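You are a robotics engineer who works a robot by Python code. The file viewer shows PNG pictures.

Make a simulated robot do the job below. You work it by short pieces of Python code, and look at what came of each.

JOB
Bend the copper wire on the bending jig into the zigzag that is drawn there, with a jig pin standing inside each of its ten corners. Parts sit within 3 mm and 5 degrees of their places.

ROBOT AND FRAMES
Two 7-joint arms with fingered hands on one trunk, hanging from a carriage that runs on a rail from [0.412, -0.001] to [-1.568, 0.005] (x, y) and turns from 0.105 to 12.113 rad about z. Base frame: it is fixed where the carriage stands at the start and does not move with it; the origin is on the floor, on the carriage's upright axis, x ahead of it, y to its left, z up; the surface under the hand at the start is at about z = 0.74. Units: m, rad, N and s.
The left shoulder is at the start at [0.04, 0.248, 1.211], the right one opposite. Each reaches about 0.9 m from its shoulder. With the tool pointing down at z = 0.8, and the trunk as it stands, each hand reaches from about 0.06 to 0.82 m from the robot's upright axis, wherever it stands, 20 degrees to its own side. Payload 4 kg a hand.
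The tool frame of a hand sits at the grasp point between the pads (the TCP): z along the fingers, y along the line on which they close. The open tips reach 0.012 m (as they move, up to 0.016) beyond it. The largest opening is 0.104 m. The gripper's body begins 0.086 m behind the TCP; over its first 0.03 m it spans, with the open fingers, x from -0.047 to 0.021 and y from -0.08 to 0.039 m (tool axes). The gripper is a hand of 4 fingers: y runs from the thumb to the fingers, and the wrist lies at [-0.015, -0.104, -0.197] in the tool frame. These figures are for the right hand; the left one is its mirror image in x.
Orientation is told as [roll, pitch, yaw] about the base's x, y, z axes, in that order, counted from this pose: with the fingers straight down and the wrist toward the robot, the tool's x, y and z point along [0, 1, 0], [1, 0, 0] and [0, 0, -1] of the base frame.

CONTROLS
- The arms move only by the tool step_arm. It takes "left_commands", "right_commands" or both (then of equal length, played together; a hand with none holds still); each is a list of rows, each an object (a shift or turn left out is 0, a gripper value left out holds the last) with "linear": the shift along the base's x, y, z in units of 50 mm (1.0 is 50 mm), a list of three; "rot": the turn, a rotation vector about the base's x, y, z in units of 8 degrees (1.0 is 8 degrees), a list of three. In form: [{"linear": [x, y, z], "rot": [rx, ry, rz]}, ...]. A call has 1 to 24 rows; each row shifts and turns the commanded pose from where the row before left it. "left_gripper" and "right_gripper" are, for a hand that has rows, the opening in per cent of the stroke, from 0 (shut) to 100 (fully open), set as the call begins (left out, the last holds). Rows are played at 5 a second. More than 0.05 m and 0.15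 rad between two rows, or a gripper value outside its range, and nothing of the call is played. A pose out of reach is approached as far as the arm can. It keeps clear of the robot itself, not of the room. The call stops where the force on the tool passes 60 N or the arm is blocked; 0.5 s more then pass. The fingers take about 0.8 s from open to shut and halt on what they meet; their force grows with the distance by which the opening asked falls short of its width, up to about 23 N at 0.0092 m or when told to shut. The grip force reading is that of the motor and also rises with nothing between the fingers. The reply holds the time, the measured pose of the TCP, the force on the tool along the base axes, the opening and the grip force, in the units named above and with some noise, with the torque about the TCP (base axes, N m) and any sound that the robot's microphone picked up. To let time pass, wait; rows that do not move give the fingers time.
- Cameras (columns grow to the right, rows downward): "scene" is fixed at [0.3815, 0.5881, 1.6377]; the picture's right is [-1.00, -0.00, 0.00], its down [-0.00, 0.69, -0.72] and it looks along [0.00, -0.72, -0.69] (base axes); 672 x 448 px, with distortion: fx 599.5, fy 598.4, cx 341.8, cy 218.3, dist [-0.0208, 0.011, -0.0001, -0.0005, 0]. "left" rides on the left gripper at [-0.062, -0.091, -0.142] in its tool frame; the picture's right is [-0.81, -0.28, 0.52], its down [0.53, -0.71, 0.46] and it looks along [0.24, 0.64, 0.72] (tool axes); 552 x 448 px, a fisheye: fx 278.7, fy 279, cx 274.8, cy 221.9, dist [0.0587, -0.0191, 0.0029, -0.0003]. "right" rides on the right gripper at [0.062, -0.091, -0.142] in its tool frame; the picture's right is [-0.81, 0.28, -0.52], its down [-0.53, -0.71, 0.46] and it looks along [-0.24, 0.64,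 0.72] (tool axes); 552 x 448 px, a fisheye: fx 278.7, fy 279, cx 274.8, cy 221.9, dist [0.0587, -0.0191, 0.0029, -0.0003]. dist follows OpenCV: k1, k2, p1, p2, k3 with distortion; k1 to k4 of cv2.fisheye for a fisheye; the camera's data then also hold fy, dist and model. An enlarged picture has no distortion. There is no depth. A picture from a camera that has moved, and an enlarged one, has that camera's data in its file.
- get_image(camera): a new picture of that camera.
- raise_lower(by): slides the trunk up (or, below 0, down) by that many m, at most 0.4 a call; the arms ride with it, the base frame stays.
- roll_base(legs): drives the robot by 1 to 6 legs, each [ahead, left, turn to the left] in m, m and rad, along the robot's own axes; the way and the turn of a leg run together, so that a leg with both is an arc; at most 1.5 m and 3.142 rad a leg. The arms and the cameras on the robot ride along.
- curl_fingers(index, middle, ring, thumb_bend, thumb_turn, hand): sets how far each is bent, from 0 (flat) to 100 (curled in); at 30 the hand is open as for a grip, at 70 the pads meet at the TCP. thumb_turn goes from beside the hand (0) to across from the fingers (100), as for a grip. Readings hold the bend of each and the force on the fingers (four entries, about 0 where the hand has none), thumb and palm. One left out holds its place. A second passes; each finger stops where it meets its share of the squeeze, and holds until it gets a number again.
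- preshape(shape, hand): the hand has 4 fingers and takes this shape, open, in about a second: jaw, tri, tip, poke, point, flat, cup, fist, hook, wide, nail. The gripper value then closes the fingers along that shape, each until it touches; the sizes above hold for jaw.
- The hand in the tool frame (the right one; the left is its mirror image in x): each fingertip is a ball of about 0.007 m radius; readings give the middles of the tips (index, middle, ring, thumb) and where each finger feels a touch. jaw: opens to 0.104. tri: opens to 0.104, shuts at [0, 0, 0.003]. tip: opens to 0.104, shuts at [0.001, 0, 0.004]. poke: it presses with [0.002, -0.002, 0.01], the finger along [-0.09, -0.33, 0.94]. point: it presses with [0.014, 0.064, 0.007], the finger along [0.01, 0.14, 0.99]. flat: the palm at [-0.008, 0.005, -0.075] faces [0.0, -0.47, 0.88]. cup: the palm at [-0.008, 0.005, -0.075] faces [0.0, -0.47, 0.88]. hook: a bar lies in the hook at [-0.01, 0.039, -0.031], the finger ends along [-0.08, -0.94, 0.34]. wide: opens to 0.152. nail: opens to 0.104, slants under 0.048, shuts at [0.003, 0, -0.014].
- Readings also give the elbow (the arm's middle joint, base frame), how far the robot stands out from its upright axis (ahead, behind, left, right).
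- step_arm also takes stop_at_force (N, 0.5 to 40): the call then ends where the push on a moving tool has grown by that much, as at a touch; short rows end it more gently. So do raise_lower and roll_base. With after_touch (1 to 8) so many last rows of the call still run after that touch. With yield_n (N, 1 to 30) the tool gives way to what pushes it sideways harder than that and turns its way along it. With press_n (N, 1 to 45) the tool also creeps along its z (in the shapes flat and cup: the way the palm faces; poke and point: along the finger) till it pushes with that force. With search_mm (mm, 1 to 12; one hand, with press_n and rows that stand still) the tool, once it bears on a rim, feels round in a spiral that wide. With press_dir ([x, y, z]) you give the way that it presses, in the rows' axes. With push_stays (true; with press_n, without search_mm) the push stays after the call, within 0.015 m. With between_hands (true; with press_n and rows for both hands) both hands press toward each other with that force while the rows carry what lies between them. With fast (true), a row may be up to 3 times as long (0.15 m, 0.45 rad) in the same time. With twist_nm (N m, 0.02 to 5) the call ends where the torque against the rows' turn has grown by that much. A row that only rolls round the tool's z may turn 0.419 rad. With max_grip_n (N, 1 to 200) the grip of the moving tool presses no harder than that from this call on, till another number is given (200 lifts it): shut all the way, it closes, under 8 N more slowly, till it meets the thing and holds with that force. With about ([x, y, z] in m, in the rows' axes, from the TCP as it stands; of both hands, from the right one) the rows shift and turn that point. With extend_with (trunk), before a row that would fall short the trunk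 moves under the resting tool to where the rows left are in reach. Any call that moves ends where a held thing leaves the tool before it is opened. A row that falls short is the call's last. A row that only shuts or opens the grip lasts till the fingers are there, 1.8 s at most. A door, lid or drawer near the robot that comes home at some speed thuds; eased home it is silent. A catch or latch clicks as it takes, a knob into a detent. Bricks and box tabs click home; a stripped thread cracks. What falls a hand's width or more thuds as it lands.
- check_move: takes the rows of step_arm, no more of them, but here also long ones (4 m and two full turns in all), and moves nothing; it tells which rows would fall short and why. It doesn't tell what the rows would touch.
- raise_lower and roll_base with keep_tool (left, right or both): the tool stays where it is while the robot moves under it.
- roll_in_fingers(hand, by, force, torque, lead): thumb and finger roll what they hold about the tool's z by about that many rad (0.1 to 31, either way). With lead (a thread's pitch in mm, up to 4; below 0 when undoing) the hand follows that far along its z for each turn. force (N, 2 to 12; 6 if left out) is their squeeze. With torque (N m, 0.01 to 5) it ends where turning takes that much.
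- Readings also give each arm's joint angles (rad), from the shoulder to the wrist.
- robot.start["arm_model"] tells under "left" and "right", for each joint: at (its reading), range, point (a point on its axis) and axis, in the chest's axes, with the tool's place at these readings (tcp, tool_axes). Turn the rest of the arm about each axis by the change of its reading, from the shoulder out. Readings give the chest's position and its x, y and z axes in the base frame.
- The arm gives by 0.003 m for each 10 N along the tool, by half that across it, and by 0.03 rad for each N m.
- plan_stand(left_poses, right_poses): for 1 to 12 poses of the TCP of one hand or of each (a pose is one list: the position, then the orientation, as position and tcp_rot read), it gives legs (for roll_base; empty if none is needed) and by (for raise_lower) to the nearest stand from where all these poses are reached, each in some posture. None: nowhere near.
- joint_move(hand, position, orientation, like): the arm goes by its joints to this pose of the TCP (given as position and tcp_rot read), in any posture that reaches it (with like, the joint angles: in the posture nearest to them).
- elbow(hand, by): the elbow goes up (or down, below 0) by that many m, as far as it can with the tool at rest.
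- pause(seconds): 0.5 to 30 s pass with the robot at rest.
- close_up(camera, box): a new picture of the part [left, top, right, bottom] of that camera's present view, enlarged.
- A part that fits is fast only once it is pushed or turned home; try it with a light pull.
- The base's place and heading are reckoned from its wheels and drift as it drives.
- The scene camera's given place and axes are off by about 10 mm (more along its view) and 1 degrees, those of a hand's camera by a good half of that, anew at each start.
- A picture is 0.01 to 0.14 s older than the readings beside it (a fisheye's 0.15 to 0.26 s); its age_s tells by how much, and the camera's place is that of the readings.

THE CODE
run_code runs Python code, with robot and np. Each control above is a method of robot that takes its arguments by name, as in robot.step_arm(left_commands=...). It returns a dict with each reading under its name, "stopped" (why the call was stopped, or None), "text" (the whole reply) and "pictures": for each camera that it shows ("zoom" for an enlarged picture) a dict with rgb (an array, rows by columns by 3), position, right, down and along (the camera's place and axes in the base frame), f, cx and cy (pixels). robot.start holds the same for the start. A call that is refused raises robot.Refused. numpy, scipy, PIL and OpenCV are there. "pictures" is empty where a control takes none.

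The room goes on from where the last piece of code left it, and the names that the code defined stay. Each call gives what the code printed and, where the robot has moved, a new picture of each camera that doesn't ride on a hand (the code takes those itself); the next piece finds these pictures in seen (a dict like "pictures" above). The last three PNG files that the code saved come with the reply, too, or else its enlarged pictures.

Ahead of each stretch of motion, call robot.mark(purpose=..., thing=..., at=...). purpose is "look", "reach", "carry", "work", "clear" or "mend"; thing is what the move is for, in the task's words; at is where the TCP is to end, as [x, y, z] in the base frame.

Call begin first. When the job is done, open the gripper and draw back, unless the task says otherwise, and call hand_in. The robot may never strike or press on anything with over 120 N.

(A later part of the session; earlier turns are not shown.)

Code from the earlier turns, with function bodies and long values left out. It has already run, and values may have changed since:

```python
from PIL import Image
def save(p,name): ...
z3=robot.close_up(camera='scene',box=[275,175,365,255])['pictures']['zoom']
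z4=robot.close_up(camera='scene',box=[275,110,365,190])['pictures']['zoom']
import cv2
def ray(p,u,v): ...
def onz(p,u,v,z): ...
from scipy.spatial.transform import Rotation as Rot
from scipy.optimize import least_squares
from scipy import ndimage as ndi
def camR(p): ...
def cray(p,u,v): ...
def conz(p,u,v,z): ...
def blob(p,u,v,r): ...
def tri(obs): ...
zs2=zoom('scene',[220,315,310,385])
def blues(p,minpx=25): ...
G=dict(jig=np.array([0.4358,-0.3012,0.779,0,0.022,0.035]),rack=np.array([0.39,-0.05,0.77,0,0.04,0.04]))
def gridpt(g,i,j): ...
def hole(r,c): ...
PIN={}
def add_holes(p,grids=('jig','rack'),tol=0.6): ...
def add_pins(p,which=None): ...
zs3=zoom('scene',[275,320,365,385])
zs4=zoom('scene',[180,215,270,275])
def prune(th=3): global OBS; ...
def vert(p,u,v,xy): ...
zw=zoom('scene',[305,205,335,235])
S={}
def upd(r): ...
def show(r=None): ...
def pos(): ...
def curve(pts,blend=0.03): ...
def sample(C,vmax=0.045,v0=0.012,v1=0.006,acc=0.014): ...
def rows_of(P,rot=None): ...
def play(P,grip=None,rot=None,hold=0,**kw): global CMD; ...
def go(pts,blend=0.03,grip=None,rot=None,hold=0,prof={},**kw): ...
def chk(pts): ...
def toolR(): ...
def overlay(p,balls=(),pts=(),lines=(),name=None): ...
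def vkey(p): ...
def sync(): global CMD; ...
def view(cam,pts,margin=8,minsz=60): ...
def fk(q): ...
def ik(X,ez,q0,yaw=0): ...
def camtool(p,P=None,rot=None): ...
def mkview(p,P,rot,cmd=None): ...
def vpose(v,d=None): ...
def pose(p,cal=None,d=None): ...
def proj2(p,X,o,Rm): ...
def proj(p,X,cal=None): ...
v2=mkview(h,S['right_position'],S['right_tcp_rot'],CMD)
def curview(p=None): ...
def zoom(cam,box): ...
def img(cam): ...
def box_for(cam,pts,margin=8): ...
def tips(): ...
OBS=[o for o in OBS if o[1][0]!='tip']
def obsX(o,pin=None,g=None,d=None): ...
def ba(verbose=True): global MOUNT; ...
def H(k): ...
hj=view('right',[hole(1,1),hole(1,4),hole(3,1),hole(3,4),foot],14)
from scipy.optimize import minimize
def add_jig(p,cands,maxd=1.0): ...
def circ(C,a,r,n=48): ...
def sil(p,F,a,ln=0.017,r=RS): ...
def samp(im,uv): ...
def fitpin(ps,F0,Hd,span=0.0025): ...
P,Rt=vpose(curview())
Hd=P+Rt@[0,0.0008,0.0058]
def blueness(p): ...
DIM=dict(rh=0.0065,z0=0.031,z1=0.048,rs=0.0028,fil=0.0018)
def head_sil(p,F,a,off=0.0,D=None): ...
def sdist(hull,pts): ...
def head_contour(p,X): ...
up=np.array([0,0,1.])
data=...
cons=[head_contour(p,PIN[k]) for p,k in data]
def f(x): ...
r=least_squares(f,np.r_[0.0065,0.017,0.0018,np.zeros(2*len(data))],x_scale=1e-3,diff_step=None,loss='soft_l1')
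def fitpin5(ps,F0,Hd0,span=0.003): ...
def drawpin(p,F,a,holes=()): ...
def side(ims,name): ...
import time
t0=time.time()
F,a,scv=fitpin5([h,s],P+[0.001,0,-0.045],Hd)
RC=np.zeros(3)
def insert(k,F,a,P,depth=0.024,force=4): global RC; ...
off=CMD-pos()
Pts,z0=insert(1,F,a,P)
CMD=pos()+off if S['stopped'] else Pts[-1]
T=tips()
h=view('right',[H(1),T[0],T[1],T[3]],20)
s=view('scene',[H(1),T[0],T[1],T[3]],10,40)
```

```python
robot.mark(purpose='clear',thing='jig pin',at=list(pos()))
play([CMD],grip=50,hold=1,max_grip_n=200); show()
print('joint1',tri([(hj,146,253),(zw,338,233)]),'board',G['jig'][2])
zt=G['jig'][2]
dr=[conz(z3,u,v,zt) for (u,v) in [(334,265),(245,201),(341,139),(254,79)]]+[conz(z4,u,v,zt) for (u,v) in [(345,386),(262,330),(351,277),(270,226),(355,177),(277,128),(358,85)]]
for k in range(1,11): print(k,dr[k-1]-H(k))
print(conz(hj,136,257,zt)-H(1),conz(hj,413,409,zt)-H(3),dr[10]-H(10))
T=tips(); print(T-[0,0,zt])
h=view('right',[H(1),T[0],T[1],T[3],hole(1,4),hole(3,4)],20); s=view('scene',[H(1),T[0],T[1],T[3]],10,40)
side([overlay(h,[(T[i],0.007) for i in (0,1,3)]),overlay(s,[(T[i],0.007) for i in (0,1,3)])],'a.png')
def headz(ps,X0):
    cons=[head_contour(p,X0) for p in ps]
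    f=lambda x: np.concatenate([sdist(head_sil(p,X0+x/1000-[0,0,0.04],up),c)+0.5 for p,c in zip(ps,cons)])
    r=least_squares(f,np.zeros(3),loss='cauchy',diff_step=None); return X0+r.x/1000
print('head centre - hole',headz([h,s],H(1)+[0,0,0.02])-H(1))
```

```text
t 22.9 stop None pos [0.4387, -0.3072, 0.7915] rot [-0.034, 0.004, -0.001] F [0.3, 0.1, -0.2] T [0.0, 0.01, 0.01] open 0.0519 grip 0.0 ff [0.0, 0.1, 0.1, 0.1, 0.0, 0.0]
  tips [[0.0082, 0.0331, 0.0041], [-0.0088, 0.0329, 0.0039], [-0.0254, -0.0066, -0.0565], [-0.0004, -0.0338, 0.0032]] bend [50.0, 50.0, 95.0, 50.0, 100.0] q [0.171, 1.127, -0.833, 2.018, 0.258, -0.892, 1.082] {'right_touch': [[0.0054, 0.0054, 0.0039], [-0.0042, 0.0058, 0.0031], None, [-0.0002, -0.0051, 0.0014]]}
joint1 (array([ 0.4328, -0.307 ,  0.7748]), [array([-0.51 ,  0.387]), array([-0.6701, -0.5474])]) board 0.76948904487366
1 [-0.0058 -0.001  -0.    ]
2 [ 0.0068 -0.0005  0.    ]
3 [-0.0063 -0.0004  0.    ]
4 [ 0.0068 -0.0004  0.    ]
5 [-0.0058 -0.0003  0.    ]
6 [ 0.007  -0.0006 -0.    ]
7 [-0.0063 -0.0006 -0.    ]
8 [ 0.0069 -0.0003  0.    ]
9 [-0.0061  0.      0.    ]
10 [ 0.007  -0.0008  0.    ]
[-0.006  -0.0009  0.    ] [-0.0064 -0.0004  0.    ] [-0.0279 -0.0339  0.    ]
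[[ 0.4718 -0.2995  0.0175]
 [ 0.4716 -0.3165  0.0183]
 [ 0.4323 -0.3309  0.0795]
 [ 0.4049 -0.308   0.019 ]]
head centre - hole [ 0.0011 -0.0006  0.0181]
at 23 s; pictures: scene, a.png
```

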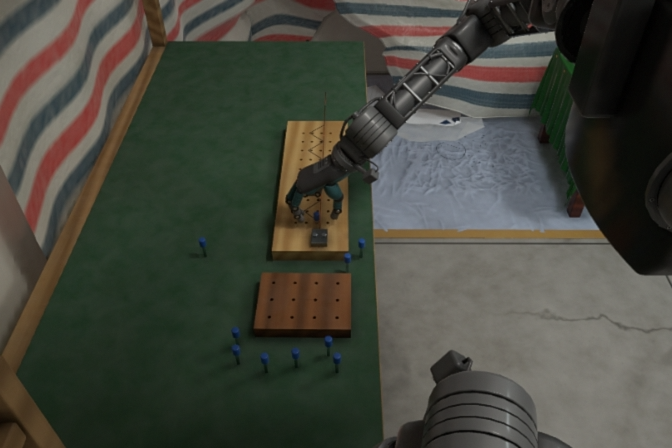

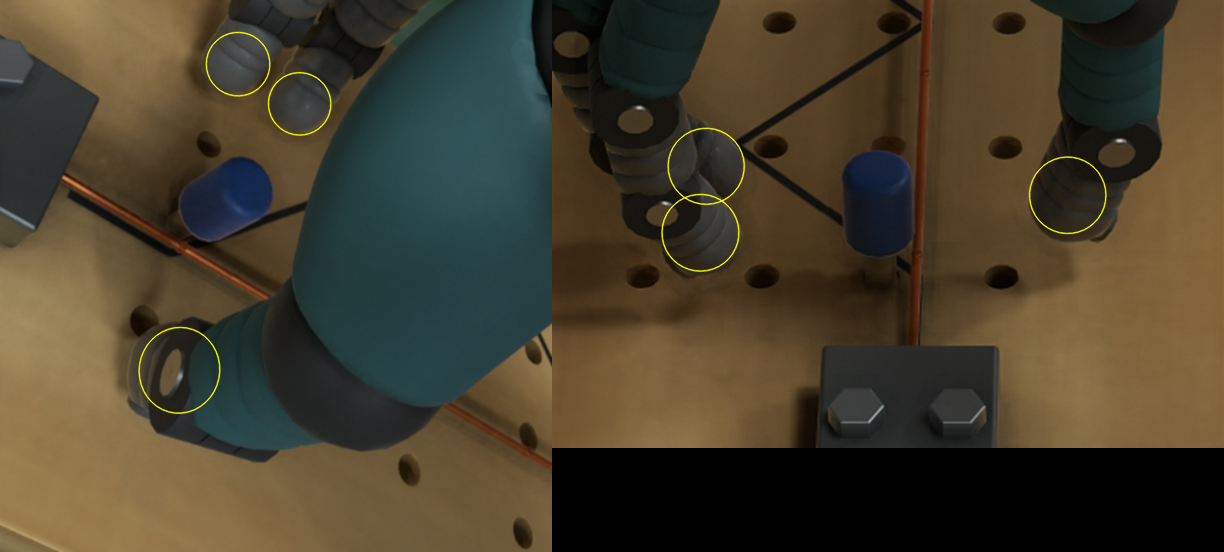

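```python
def C(k): return H(k)+np.array([-0.0064 if k%2 else 0.0066,-0.0004,0])
def rot_to(rv):
    return (Rot.from_rotvec(rv)*Rot.from_euler('xyz',S['right_tcp_rot']).inv()).as_rotvec()
def sync():
    global CMD; CMD=vpose(curview())[0].copy()
sync(); print(CMD)
zt=G['jig'][2]
start=np.array([C(1)[0]-0.013+0.0338,C(1)[1]-0.045,zt+0.0165])
robot.mark(purpose='reach',thing='copper wire',at=list(start-[0,0,0.003]))
go([start],rot=rot_to([0,-0.03,0]),prof=dict(v1=0.006))
r=play([start-[0,0,0.0015*i] for i in range(1,6)],stop_at_force=2.0); show(); print(S['text'][:0])
T=tips(); print(T-[0,0,zt])
h=view('right',[H(1),T[0],T[1],T[3],hole(1,4),hole(4,4)],20); s=view('scene',[H(1),T[0],T[1],T[3]],10,40)
side([overlay(h,[(T[i],0.007) for i in (0,1,3)]),overlay(s,[(T[i],0.007) for i in (0,1,3)])],'a.png')
```

```text
[ 0.4387 -0.3075  0.7915]
t 25.3 stop stopped in row 4 (right hand): the force on the tool changed by as much as was asked; the commanded pose now lies on the row's line, as far along as the tool got pos [0.4542, -0.3499, 0.7834] rot [-0.001, -0.035, 0.001] F [-1.2, 0.8, -0.6] T [0.0, 0.04, 0.03] open 0.0524 grip 0.0 ff [0.1, 0.0, 0.0, 0.1, 0.6, 0.0]
  tips [[0.0082, 0.0331, 0.0041], [-0.0088, 0.0329, 0.0039], [-0.0254, -0.0066, -0.0565], [-0.0004, -0.0338, 0.0032]] bend [50.0, 50.0, 95.0, 50.0, 100.0] q [0.141, 1.19, -0.803, 1.922, 0.291, -0.703, 1.079] {'right_touch': [None, None, None, [0.0042, -0.0373, 0.0119]]}

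[[ 0.4881 -0.3427  0.0112]
 [ 0.4878 -0.3597  0.0114]
 [ 0.4463 -0.3761  0.0705]
 [ 0.4212 -0.3512  0.0099]]
at 25 s; pictures: scene, a.png
```

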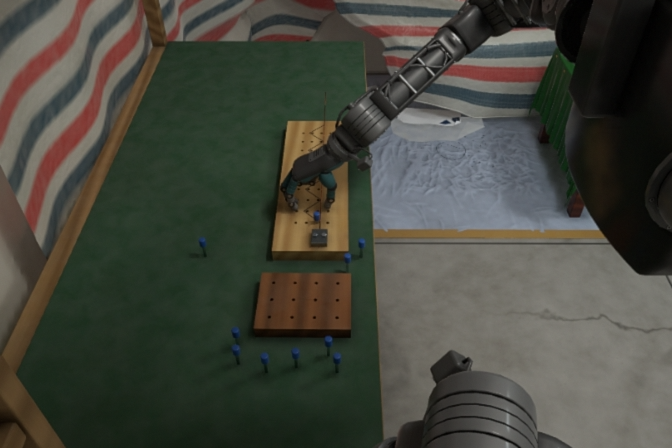

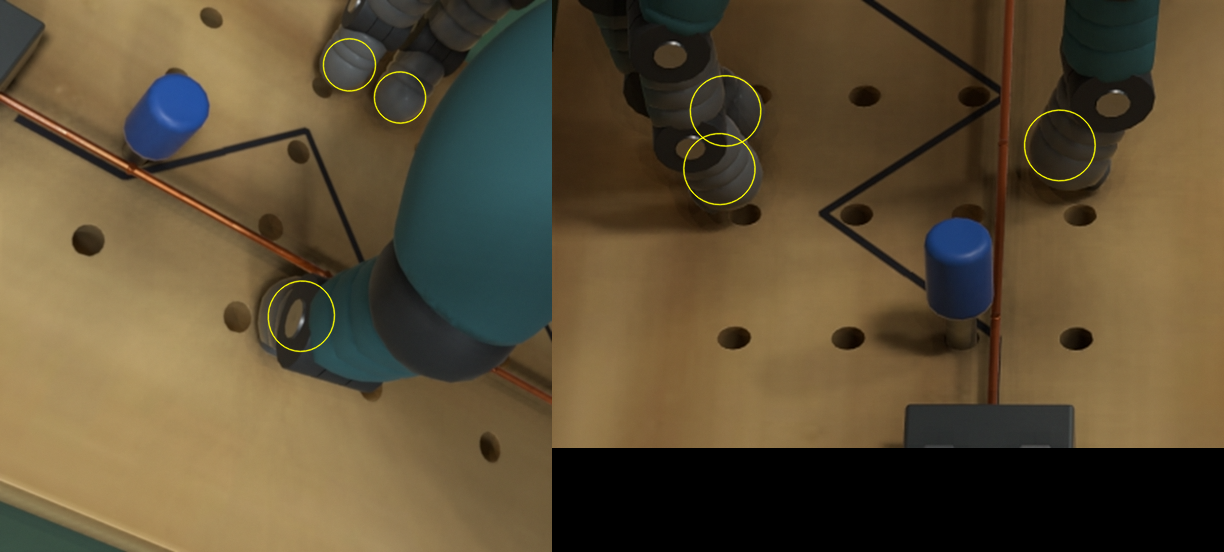

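```python
def pusher_tcp(k,phi,r=0.046,gap=0.0,z=None,hinge=None):
    """TCP for which the pushing fingertip touches a wire that leaves corner k at angle phi (deg from -y toward +x)."""
    ph=np.radians(phi); t=np.array([np.sin(ph),-np.cos(ph),0]); n=np.array([np.cos(ph),np.sin(ph),0])*(1 if k%2 else -1)
    c=C(k) if hinge is None else hinge
    if k%2: mid=np.array([-0.0337,-0.0004,0]); reach=0.0075
    else:
        mid=np.array([0.033,-0.0003,0]); reach=0.0075+abs(n[1])*0.0085
    X=c+r*t-(reach+gap)*n-mid; X[2]=ZP if z is None else z; return X
ZP=zt+0.0142
def wire_angle(k,ps=None,guess=None,hinge=None,r0=0.06,r1=None,draw=True):
    """fit the straight tail in the scene picture; returns angle, sideways offset at the corner"""
    c=(C(k) if hinge is None else hinge)+[0,0,0.0053]; r1=r1 or 0.05*(11-k)-0.003
    def line(phi,off,rs):
        ph=np.radians(phi); return c+np.outer(rs,[np.sin(ph),-np.cos(ph),0])+off*np.array([np.cos(ph),np.sin(ph),0])
    p=view('scene',np.vstack([line(guess+d,0,[0,r1]) for d in (-9,9)]),8,50)
    a=ndi.gaussian_filter(np.asarray(p['rgb'],float),(0.6,0.6,0))+4; red=np.log(a[...,0]/a[...,1])
    red=np.clip(red-ndi.median_filter(red,13),0,0.35)
    rs=np.linspace(min(r0,r1*0.2),r1,200)
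    def sc(x):
        uv=proj(p,line(x[0],x[1]/1000,rs)); return -ndi.map_coordinates(red,[uv[:,1],uv[:,0]],order=1).mean()
    c_=sorted((sc((ph,o)),ph,o) for ph in np.arange(guess-25,guess+25,0.2) for o in (-2,-1,0,1,2))
    x0=np.array(c_[0][1:],float); r=minimize(sc,x0,method='Nelder-Mead',options=dict(initial_simplex=np.vstack([x0,x0+np.diag([0.15,0.4])])))
    if draw: overlay(p,pts=line(r.x[0],r.x[1]/1000,np.linspace(0,r1,11-k+1)),name='b.png')
    return round(r.x[0],2),round(r.x[1],2),round(-r.fun,3)
CMD=np.array([CMD[0],CMD[1],0.782]); CMD[:2]=vpose(curview())[0][:2]
robot.mark(purpose='work',thing='copper wire',at=list(pusher_tcp(1,47)))
r=play([pusher_tcp(1,0,gap=0.002)]+[pusher_tcp(1,a_) for a_ in (3,9,16,23,30,37,43,47)],hold=2); show(); print(CMD,S.get('right_mean force'))
print(wire_angle(1,guess=42))
T=tips()
h=view('right',[H(1),H(2),T[0],T[1],T[3],hole(1,4),hole(4,4)],20); s=view('scene',[H(1),T[0],T[1],T[3]],10,40)
side([overlay(h,[(T[i],0.007) for i in (0,1,3)]),overlay(s,[(T[i],0.007) for i in (0,1,3)])],'a.png')
```

```text
t 27.6 stop None pos [0.4951, -0.3442, 0.7869] rot [-0.002, -0.026, 0.002] F [-4.1, -0.4, 7.6] T [-0.03, 0.35, 0.0] open 0.0524 grip 0.0 ff [0.0, 0.0, 0.0, 0.0, 16.0, 0.1]
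  tips [[0.0082, 0.0331, 0.0041], [-0.0088, 0.0329, 0.0039], [-0.0254, -0.0066, -0.0565], [-0.0008, -0.0341, 0.0023]] bend [50.0, 50.0, 95.0, 49.0, 100.0] q [0.265, 1.094, -0.824, 1.819, 0.401, -0.742, 0.935] {'right_touch': [None, None, None, [0.0011, -0.0357, 0.0098]]}
[ 0.4954 -0.3431  0.7837] [-4.2, -0.19, 6.41]
(np.float64(37.22), np.float64(0.35), np.float64(0.298))
at 28 s; pictures: scene, b.png, a.png
```

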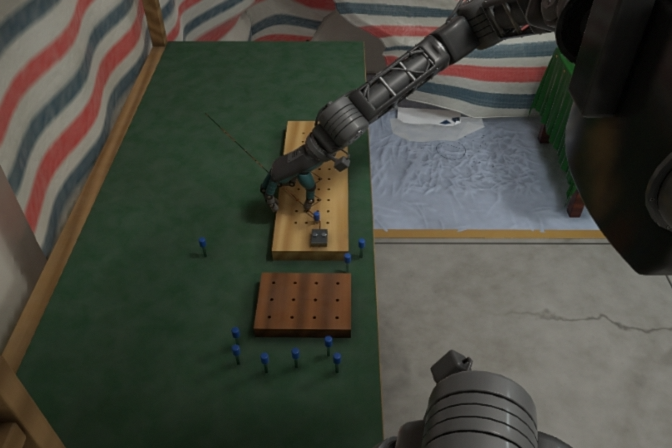

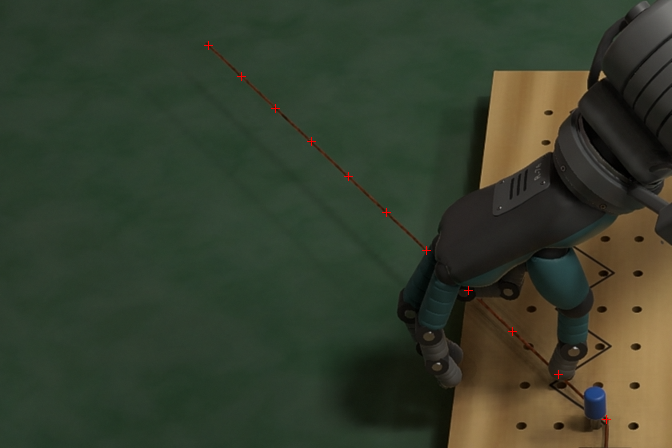

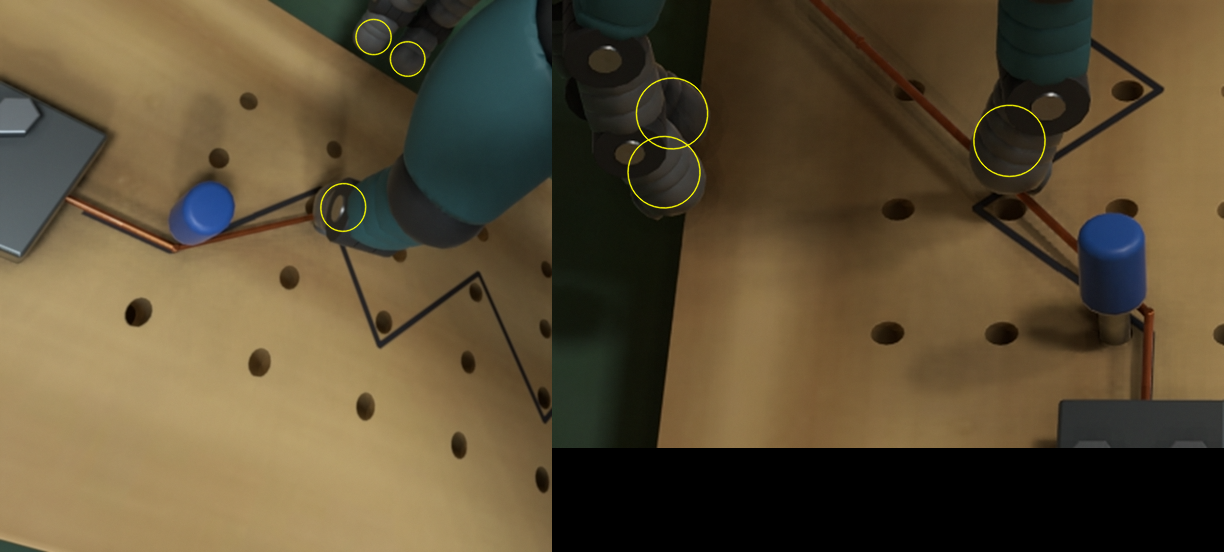

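```python
ZP=zt+0.0130
robot.mark(purpose='mend',thing='copper wire',at=list(pusher_tcp(1,30,r=0.095,gap=0.003)))
a1=pusher_tcp(1,30,r=0.05,gap=0.003,z=zt+0.0145); a2=pusher_tcp(1,29,r=0.095,gap=0.003)
go([a1,a2],blend=0.012,hold=2,prof=dict(v0=0.006,vmax=0.02)); show(); print(CMD,S.get('right_mean force'))
print(wire_angle(1,guess=33))
T=tips(); print(T-[0,0,zt])
h=view('right',[H(1),H(2),T[0],T[1],T[3],hole(1,4),hole(4,4)],20); s=view('scene',[H(1),T[0],T[1],T[3]],10,40)
side([overlay(h,[(T[i],0.007) for i in (0,1,3)]),overlay(s,[(T[i],0.007) for i in (0,1,3)])],'a.png')
```

```text
t 29.3 stop None pos [0.504, -0.3954, 0.7837] rot [0.0, -0.031, -0.001] F [-0.4, -0.1, -0.2] T [0.0, 0.0, -0.01] open 0.0514 grip 0.0 ff [0.0, 0.0, 0.1, 0.0, 0.0, 0.0]
  tips [[0.0082, 0.0331, 0.0041], [-0.0088, 0.0329, 0.0039], [-0.0254, -0.0066, -0.0565], [0.0, -0.0329, 0.0029]] bend [50.0, 50.0, 95.0, 50.0, 100.0] q [0.276, 1.154, -0.824, 1.724, 0.513, -0.616, 0.848] {'right_touch': [None, None, None, [0.0011, -0.0357, 0.0098]]}
[ 0.5037 -0.3944  0.7825] [0.08, -0.23, -0.22]
(np.float64(38.24), np.float64(0.35), np.float64(0.31))
[[ 0.5377 -0.3881  0.0109]
 [ 0.5375 -0.4051  0.0111]
 [ 0.4962 -0.4216  0.0703]
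 [ 0.4717 -0.3962  0.0101]]
at 29 s; pictures: scene, b.png, a.png
```

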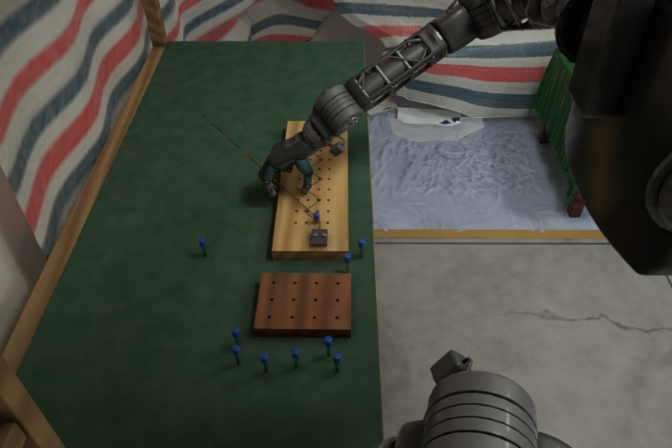

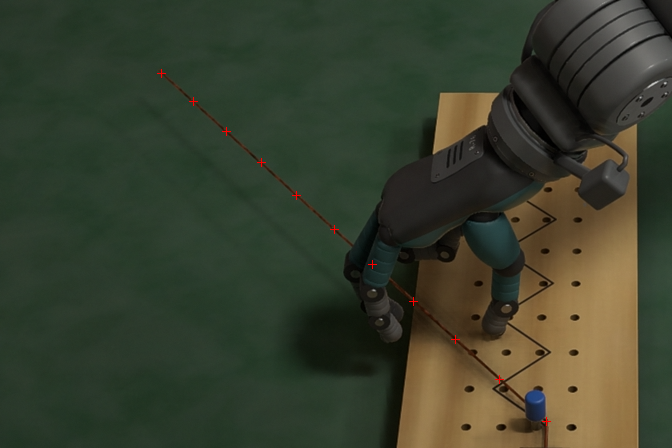

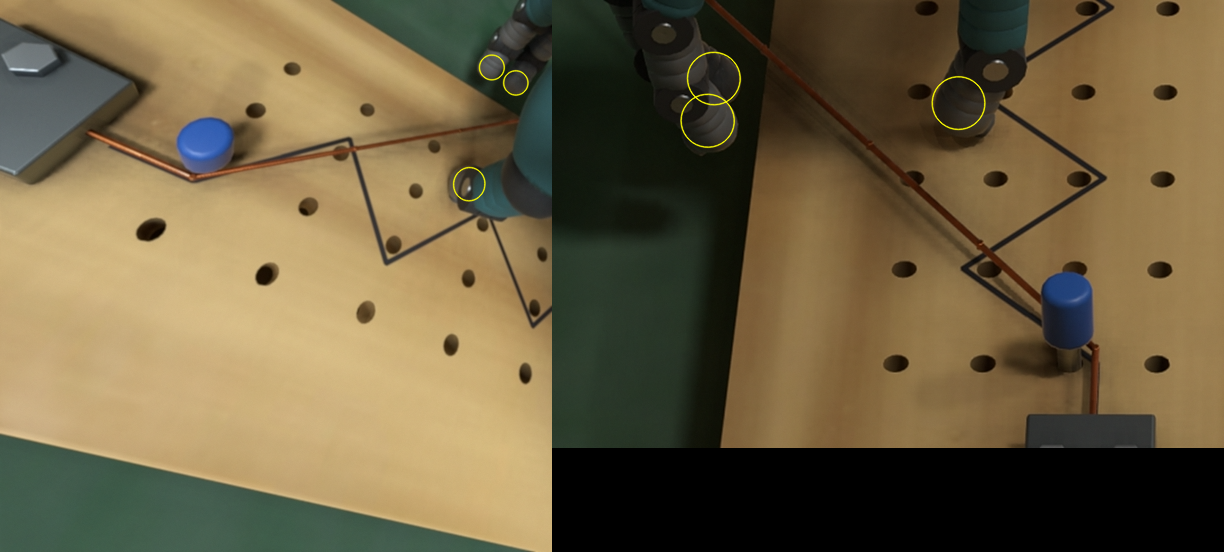

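```python
ZP=zt+0.0122
robot.mark(purpose='work',thing='copper wire',at=list(pusher_tcp(1,48,r=0.095)))
r=play([pusher_tcp(1,a_,r=0.095) for a_ in (32,37,41,45,48)],hold=2); show(); print(CMD,S.get('right_mean force'))
print(wire_angle(1,guess=45))
T=tips(); print(T-[0,0,zt])
s=view('scene',[H(1),T[0],T[1],T[3]],10,40)
side([overlay(s,[(T[i],0.007) for i in (0,1,3)])],'a.png')
```

```text
t 31.1 stop None pos [0.532, -0.3762, 0.7828] rot [-0.001, -0.03, 0.0] F [-0.7, -1.1, 1.8] T [0.03, 0.06, 0.04] open 0.053 grip 0.1 ff [0.0, 0.0, 0.0, 0.0, 2.2, 0.1]
  tips [[0.0082, 0.0331, 0.0041], [-0.0088, 0.0329, 0.0039], [-0.0254, -0.0066, -0.0565], [0.0005, -0.034, 0.003]] bend [50.0, 50.0, 95.0, 51.0, 100.0] q [0.353, 1.059, -0.838, 1.662, 0.531, -0.672, 0.787] {'right_touch': [None, None, None, [0.0042, -0.0356, 0.0084]]}
[ 0.5324 -0.3754  0.7817] [-1.03, -0.77, 1.77]
(np.float64(47.3), np.float64(-0.52), np.float64(0.315))
[[ 0.5655 -0.3683  0.0105]
 [ 0.5653 -0.3853  0.0108]
 [ 0.524  -0.4018  0.07  ]
 [ 0.4984 -0.376   0.0096]]
at 31 s; pictures: scene, b.png, a.png
```

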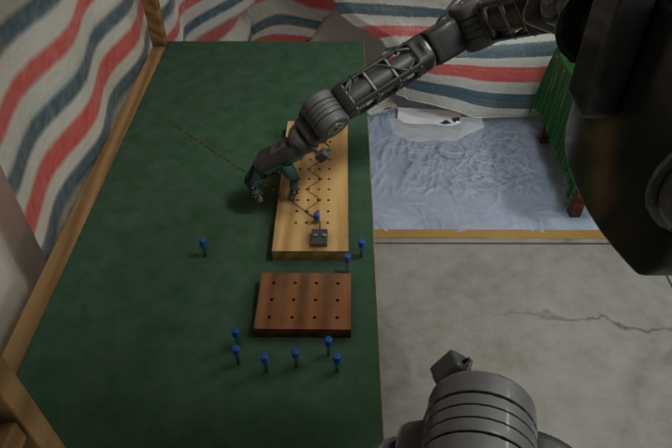

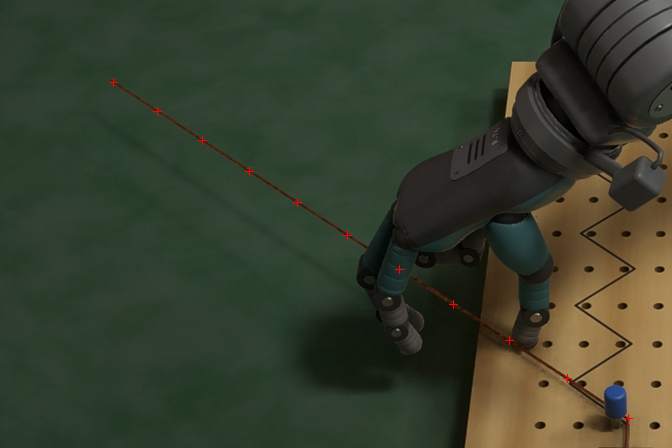

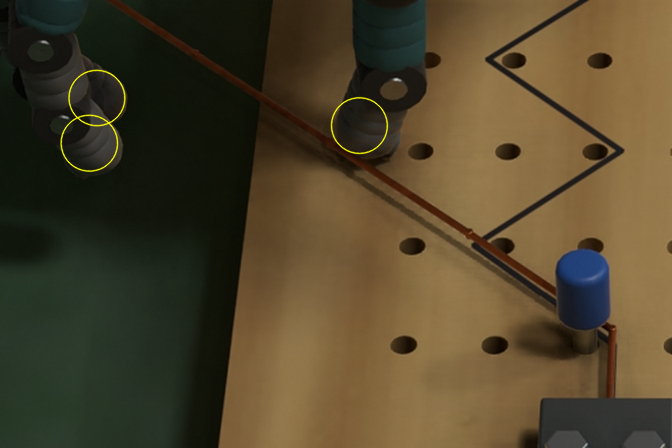

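```python
r=play([pusher_tcp(1,a_,r=0.095) for a_ in (44.5,41)],hold=2); show(); print(CMD,S.get('right_mean force'))
print(wire_angle(1,guess=45))
```

```text
t 32.1 stop None pos [0.5231, -0.3826, 0.7826] rot [0.0, -0.031, 0.0] F [0.1, 0.7, 0.1] T [0.01, 0.01, 0.01] open 0.0519 grip 0.1 ff [0.1, 0.0, 0.0, 0.0, 0.8, 0.0]
  tips [[0.0082, 0.0331, 0.0041], [-0.0088, 0.0329, 0.0039], [-0.0254, -0.0066, -0.0565], [0.0005, -0.0328, 0.0022]] bend [50.0, 50.0, 95.0, 50.0, 100.0] q [0.326, 1.087, -0.831, 1.677, 0.529, -0.653, 0.801] {'right_touch': [None, None, None, [0.0024, -0.0373, 0.0105]]}
[ 0.5235 -0.3828  0.7817] [0.29, 0.3, 0.97]
(np.float64(47.81), np.float64(-0.57), np.float64(0.315))
at 32 s; pictures: scene, b.png
```

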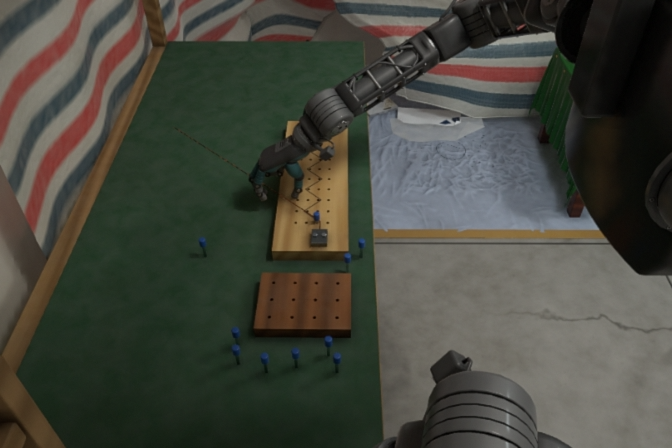

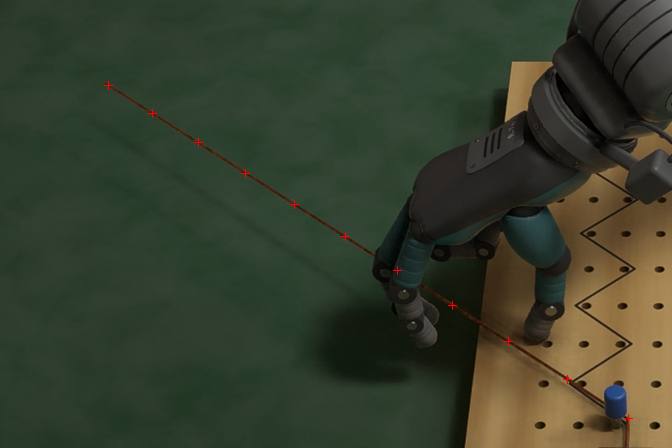

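```python
GOFF=np.array([-0.0003,-0.0005,0.0055])
def pin_rel(name):
    T=tips(); h=view('right',[PIN[name]+[0,0,0.012],PIN[name]-[0,0,0.04],T[0],T[1],T[3]],15)
    c=head_contour(h,PIN[name]); X0=PIN[name]
    k=1000*((X0-pose(h)[0])@pose(h)[1][:,2])/h['f']
    def sc(x):
        d=(sdist(head_sil(h,X0+[x[0]/1000,x[1]/1000,-0.04],up),c)+0.5)*k
        return np.mean(np.where(d>0,np.minimum((d/0.35)**2,1+d/0.35),(d/0.35)**2/(1+(d/0.35)**2)))
    r=minimize(sc,np.zeros(2),method='Nelder-Mead',options=dict(initial_simplex=np.array([[0,0],[1,0],[0,1.]])))
    X=X0+[r.x[0]/1000,r.x[1]/1000,0]
    s=view('scene',[PIN[name]-[0,0,0.04],T[0],T[1],T[3]],12,45)
    side([drawpin(h,X-[0,0,0.04],up),overlay(s,[(T[i],0.007) for i in (0,1,3)],[X])],'a.png')
    return X,r.fun
def reach(name,pre=(),zc=0.835,grip=32):
    tg=PIN[name]+GOFF
    robot.mark(purpose='reach',thing='jig pin',at=list(tg))
    st=pre[-1] if len(pre) else CMD
    pts=list(pre)+[np.r_[st[:2],zc],np.r_[tg[:2],zc+0.005],tg]
    print(chk(pts))
    go(pts,blend=[0.005]*len(pre)+[0.028,0.022],grip=grip,rot=rot_to([0,0,0]),hold=2,prof=dict(v0=0.008,v1=0.005)); show()
    X,q=pin_rel(name); P=vpose(curview())[0]
    print('pin moved by',X-PIN[name],'fit',round(q,2),'needed shift',X+GOFF-P,'cmd-P',CMD-P); return X+GOFF-P
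sync()
sh=reach('D')
```

```text
every row is in reach
t 34.7 stop None pos [0.6627, -0.2394, 0.7865] rot [0.004, -0.006, -0.003] F [-0.1, 0.4, 1.1] T [0.01, 0.01, 0.02] open 0.0321 grip 0.1 ff [0.0, 0.0, 0.0, 0.1, 0.1, 0.1]
  tips [[0.0089, 0.0236, 0.0047], [-0.0079, 0.0224, 0.0041], [-0.0257, -0.0073, -0.0556], [0.0007, -0.0238, 0.0032]] bend [57.0, 57.0, 95.0, 58.0, 100.0] q [0.696, 0.538, -0.92, 1.206, 0.482, -0.848, 0.654] {'right_touch': [None, None, None, [0.0024, -0.0373, 0.0105]]}
pin moved by [ 0.001  -0.0004  0.    ] fit 0.19 needed shift [ 0.0009  0.0001 -0.0005] cmd-P [-0.0001  0.0006 -0.0005]
at 35 s; pictures: scene, a.png
```

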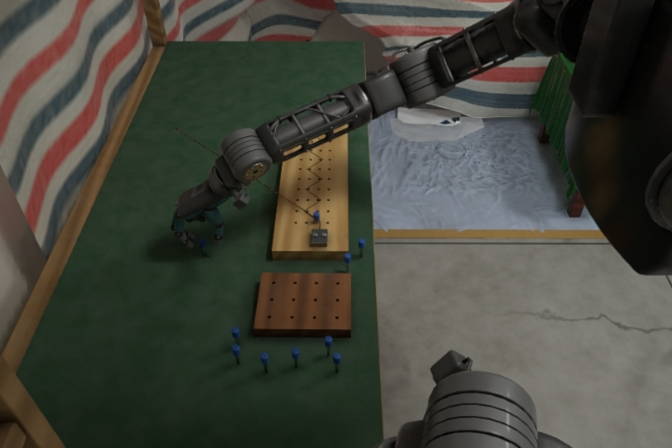

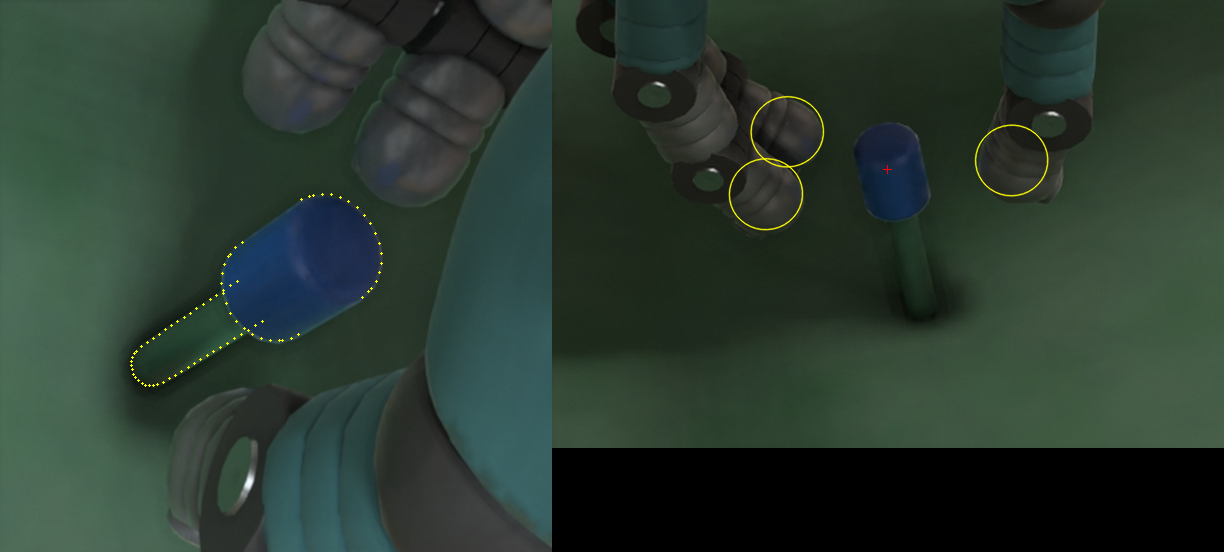

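```python
def refine(v,obs,verbose=True):
    def f(d):
        r=[((proj2(o[0],obsX(o),*pose(o[0],None,d))[0]-o[2])/o[3]) for o in obs]
        return np.r_[np.concatenate(r),d/[.0007,.0007,.0007,.0015,.0015,.0015]]
    s=least_squares(f,v['d'],loss='cauchy',x_scale=1e-3); v['d']=s.x
    e=np.linalg.norm(s.fun[:-6].reshape(-1,2),axis=1)
    if verbose: print('view',np.round(s.x*1000,1),'inliers',int((e<1.5).sum()),'of',len(e))
    return [o for o,ei in zip(obs,e) if ei<1.5]
def locate(k):
    global OBS
    keep=OBS; OBS=[]
    rs=range(max(1,k-3),min(10,k+4)+1); cand=[(r_,c_) for r_ in rs for c_ in (1,2,3,4) if not (c_==(3 if r_%2 else 2))]
    for box in ([90,190,260,360],[190,290,360,448]):
        p=zoom('right',box); add_jig(p,cand,0.8)
    obs=OBS; OBS=keep; OBS+=refine(curview(),obs)
def grasp(sh):
    sh=np.array([sh[0],sh[1],0])*0.7
    play([CMD+sh],grip=0,hold=1,max_grip_n=7); print('grip',S['right_opening'],S['right_finger forces'],S.get('right_touch'))
    assert min(S['right_finger forces'][i] for i in (0,1,4))>1.0 and S['right_opening']>0.003
HEAD=np.array([0.0008,0.0005,0.005])
def measure(k):
    locate(k); T=tips(); P,Rt=vpose(curview()); foot=P+[0.0005,0.001,-0.045]
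    h=view('right',[foot,H(k),T[0],T[1],T[3]],15); s=view('scene',[foot,H(k),T[0],T[1],T[3]],10,40)
    F,a,scv=fitpin5([h,s],foot,P+Rt@HEAD)
    print('foot-tcp',F-P,'head-tcp',F+a*0.04-P,'lean',np.degrees(a[:2]),'foot-hole',F-H(k),'score',round(scv,2),'cmd-P',CMD-P)
    side([drawpin(h,F,a,[H(k)]),drawpin(s,F,a,[H(k)])],'a.png'); return F,a,P
def carry(k,zc=0.853,via=()):
    hv=H(k)+[-0.0005,-0.001,0.045+0.010]
    robot.mark(purpose='carry',thing='jig pin',at=list(H(k)+[0,0,0.023]))
    pts=[np.r_[CMD[:2],zc]]+[np.r_[v_,zc] for v_ in via]+[np.r_[hv[:2],zc],hv]; print(chk(pts))
    go(pts,blend=[0.018]+[0.05]*len(via)+[0.02],hold=2,prof=dict(v0=0.008)); show()
    return measure(k)
grasp(sh)
F,a,P=carry(2)
```

```text
grip 0.004 [4.2, 3.4, 0.1, 0.0, 5.9, 0.0] [[0.0057, 0.0048, 0.0042], [-0.0053, 0.0032, 0.0039], None, [0.0009, -0.0057, 0.0036]]
every row is in reach
t 39.0 stop None pos [0.4598, -0.3431, 0.8251] rot [0.001, 0.0, -0.002] F [-1.4, 0.3, 0.4] T [0.0, 0.03, 0.0] open 0.0043 grip 7.3 ff [4.9, 3.9, 0.1, 0.1, 6.1, 0.1]
  tips [[0.0088, 0.0073, 0.004], [-0.0094, 0.0055, 0.0033], [-0.0252, -0.0053, -0.065], [-0.0012, -0.0109, 0.0021]] bend [69.0, 70.0, 100.0, 67.0, 100.0] q [0.248, 1.251, -0.829, 2.004, 0.442, -0.792, 1.026] {'right_touch': [[0.0049, 0.0049, 0.0043], [-0.0051, 0.0045, 0.004], None, [-0.0002, -0.0058, 0.0027]]}
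view [ 0.2 -0.3 -0.5 -0.1 -0.3  0.5] inliers 15 of 17
foot-tcp [-0.0024  0.0005 -0.0454] head-tcp [ 0.0004  0.0011 -0.0055] lean [4.0709 0.7973] foot-hole [-0.0036 -0.0023  0.0097] score -0.15 cmd-P [ 0.0007  0.0018 -0.0001]
at 39 s; pictures: scene, a.png
```

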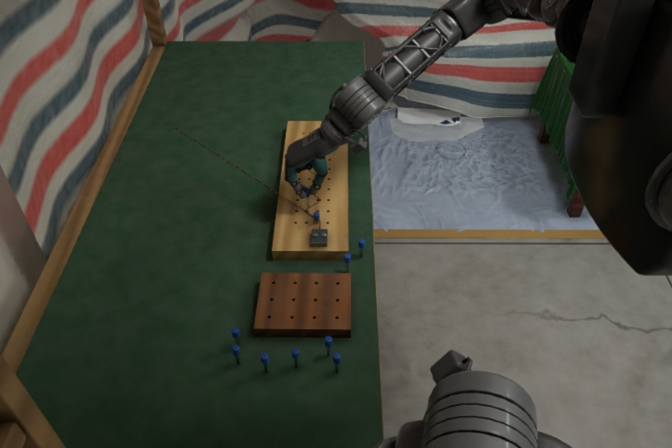

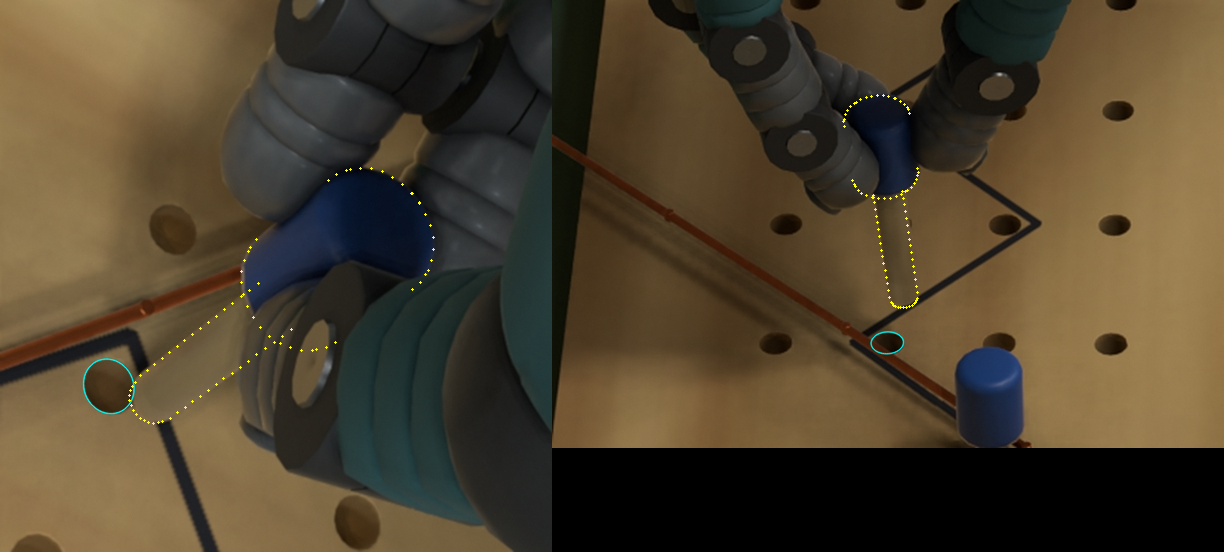

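```python
def insert(k,F,a,P,depth=0.0215,force=4):
    global CMD
    rv=np.cross(a,up); Rr=Rot.from_rotvec(rv).as_matrix()
    tcp_at=lambda z: H(k)+[0,0,z]-Rr@(F-P)+(CMD-P)
    h0=(F-H(k))[2]; hz=max(h0-0.003,0.007)
    Pts=[CMD+(tcp_at(hz)-CMD)*0.6,tcp_at(hz)]+[tcp_at(z) for z in np.linspace(0.0045,-depth,8)]
    rows=rows_of(np.array(Pts))
    for r_,w in zip(rows,(0.6,0.4)): r_['rot']=[float(x) for x in rv*w/np.radians(8)]
    z0=tcp_at(0)[2]; off=CMD-pos()
    r=upd(robot.step_arm(right_commands=rows,stop_at_force=force)); S['text']=r['text']
    CMD=pos()+off if r['stopped'] else Pts[-1]
    d=z0-(pos()[2]+off[2]); show(); print('depth',round(d,4)); return d
def release(k):
    robot.mark(purpose='clear',thing='jig pin',at=list(CMD))
    play([CMD],grip=50,hold=0,max_grip_n=200); locate(k); P=vpose(curview())[0]; print('cmd-P',CMD-P,'read-P',pos()-P); sync()
    T=tips()
    h=view('right',[H(k),T[0],T[1],T[3]],20); s=view('scene',[H(k),T[0],T[1],T[3]],10,40)
    X=headz([h,s],H(k)+[0,0,0.018]); print('head centre - hole',X-H(k))
    side([h['rgb'],s['rgb']],'a.png'); return X-H(k)
d=insert(2,F,a,P)
if d>0.017: release(2); print(wire_angle(2,guess=47))
```

```text
t 40.9 stop stopped in row 7 (right hand): the force on the tool changed by as much as was asked; the commanded pose now lies on the row's line, as far along as the tool got pos [0.4618, -0.3412, 0.8144] rot [0.015, -0.07, -0.002] F [0.5, 0.5, 1.3] T [-0.04, 0.0, 0.01] open 0.004 grip 7.2 ff [5.3, 4.2, 0.0, 0.0, 5.8, 0.0]
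  tips [[0.0088, 0.0065, 0.0043], [-0.0094, 0.0055, 0.0033], [-0.0255, -0.0036, -0.0654], [-0.002, -0.012, 0.0032]] bend [69.0, 70.0, 100.0, 66.0, 100.0] q [0.182, 1.239, -0.813, 1.995, 0.293, -0.723, 1.131] {'right_touch': [[0.0052, 0.0039, 0.0046], [-0.0047, 0.0029, 0.0039], None, [0.0004, -0.0058, 0.0033]]}
depth 0.001
at 41 s; pictures: scene
```

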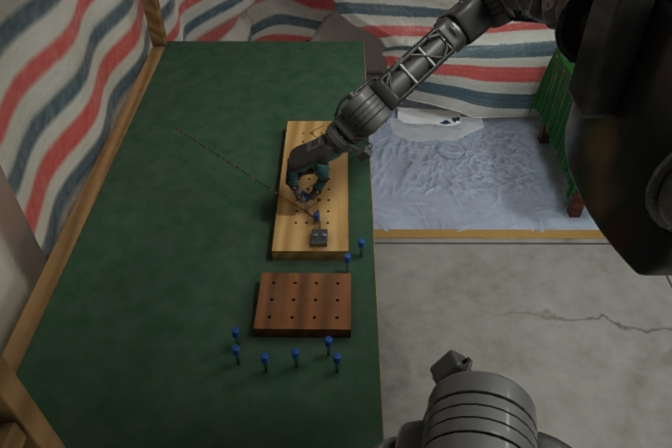

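```python
F,a,P=measure(2)
T=tips()
h=view('right',[F,H(2),F+[0,0,0.015]],8,30); s=view('scene',[F,H(2),F+[0,0,0.015]],6,20)
side([h['rgb'],s['rgb']],'b.png')
```

```text
view [-0.4  0.  -0.8  0.  -0.  -0.1] inliers 13 of 13
foot-tcp [-0.0007  0.0019 -0.0443] head-tcp [ 0.0005  0.0012 -0.0043] lean [ 1.7407 -0.981 ] foot-hole [-0.0011  0.002  -0.0001] score -0.34 cmd-P [0.0018 0.0008 0.0002]
at 41 s; pictures: a.png, b.png
```

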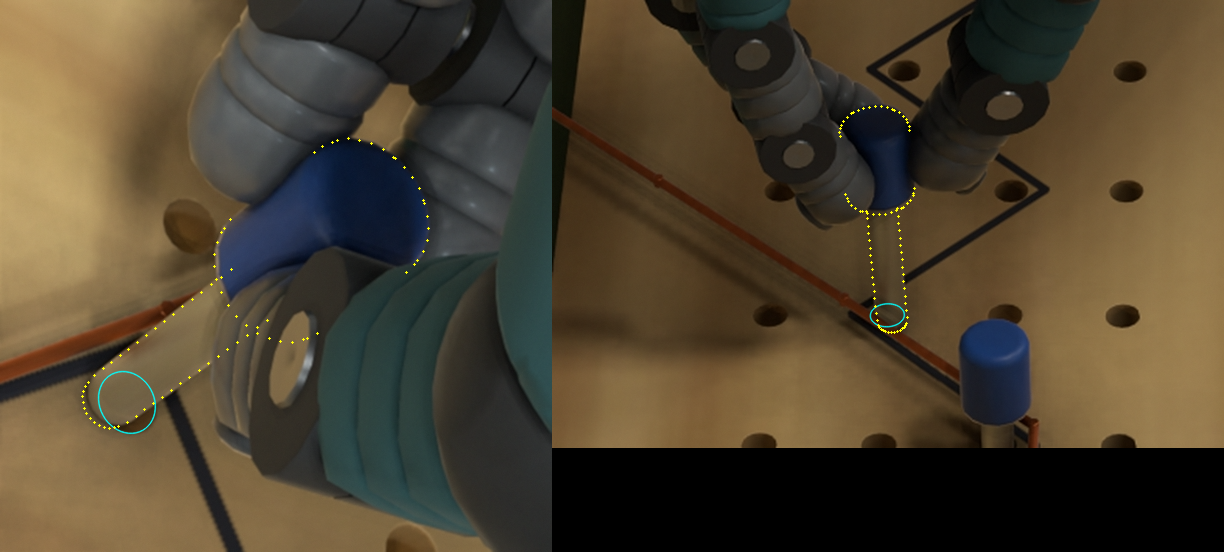

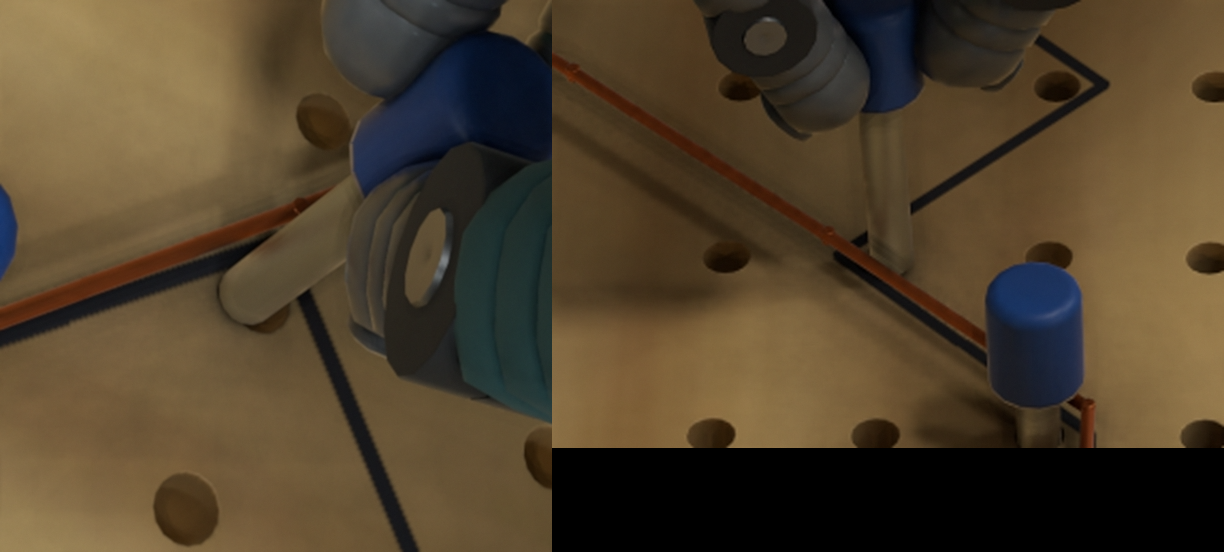

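```python
def align(k,F,a,P,hz,lift=0.0,lean=True):
    global CMD
    rv=np.cross(a,up)*(1 if lean else 0); Rr=Rot.from_rotvec(rv).as_matrix()
    tg=H(k)+[0,0,hz]-Rr@(F-P)+(CMD-P)
    if lift: Pts=[CMD+[0,0,lift],tg+[0,0,lift-(tg[2]-CMD[2])]]; w=(0,1)
    else: Pts=[np.r_[CMD[:2]+(tg-CMD)[:2]*0.65,CMD[2]+(tg-CMD)[2]*0.3],np.r_[tg[:2],CMD[2]+(tg-CMD)[2]*0.7],tg]; w=(0.65,0.35,0)
    rows=rows_of(np.array(Pts))
    for r_,wi in zip(rows,w): r_['rot']=[float(x) for x in rv*wi/np.radians(8)]
    r=upd(robot.step_arm(right_commands=rows+[{'linear':[0,0,0]}]*3)); CMD=Pts[-1]; show()
    return measure(k)
robot.mark(purpose='mend',thing='jig pin',at=list(H(2)+[0,0,0.023]))
F,a,P=align(2,F,a,P,0.003,lift=0.0045,lean=False)
```

```text
t 41.9 stop None pos [0.4628, -0.342, 0.8206] rot [0.015, -0.07, -0.002] F [0.1, 0.6, -0.3] T [0.0, -0.01, 0.0] open 0.0037 grip 7.0 ff [5.4, 4.2, 0.0, 0.0, 5.7, 0.1]
  tips [[0.0088, 0.0065, 0.0043], [-0.0094, 0.0055, 0.0033], [-0.0255, -0.0036, -0.0654], [-0.002, -0.012, 0.0032]] bend [70.0, 70.0, 100.0, 67.0, 100.0] q [0.185, 1.251, -0.81, 2.002, 0.309, -0.724, 1.127] {'right_touch': [[0.005, 0.0042, 0.0045], [-0.0047, 0.0033, 0.0031], None, [0.0004, -0.0057, 0.0033]]}
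view [ 0.  -0.3 -1.2  0.3  0.1 -0.1] inliers 14 of 14
foot-tcp [ 0.0001  0.002  -0.0445] head-tcp [-0.0001  0.0012 -0.0045] lean [-0.2815 -1.1624] foot-hole [ 0.0009 -0.      0.005 ] score -0.23 cmd-P [ 0.0018  0.0009 -0.0007]
at 42 s; pictures: scene, a.png
```

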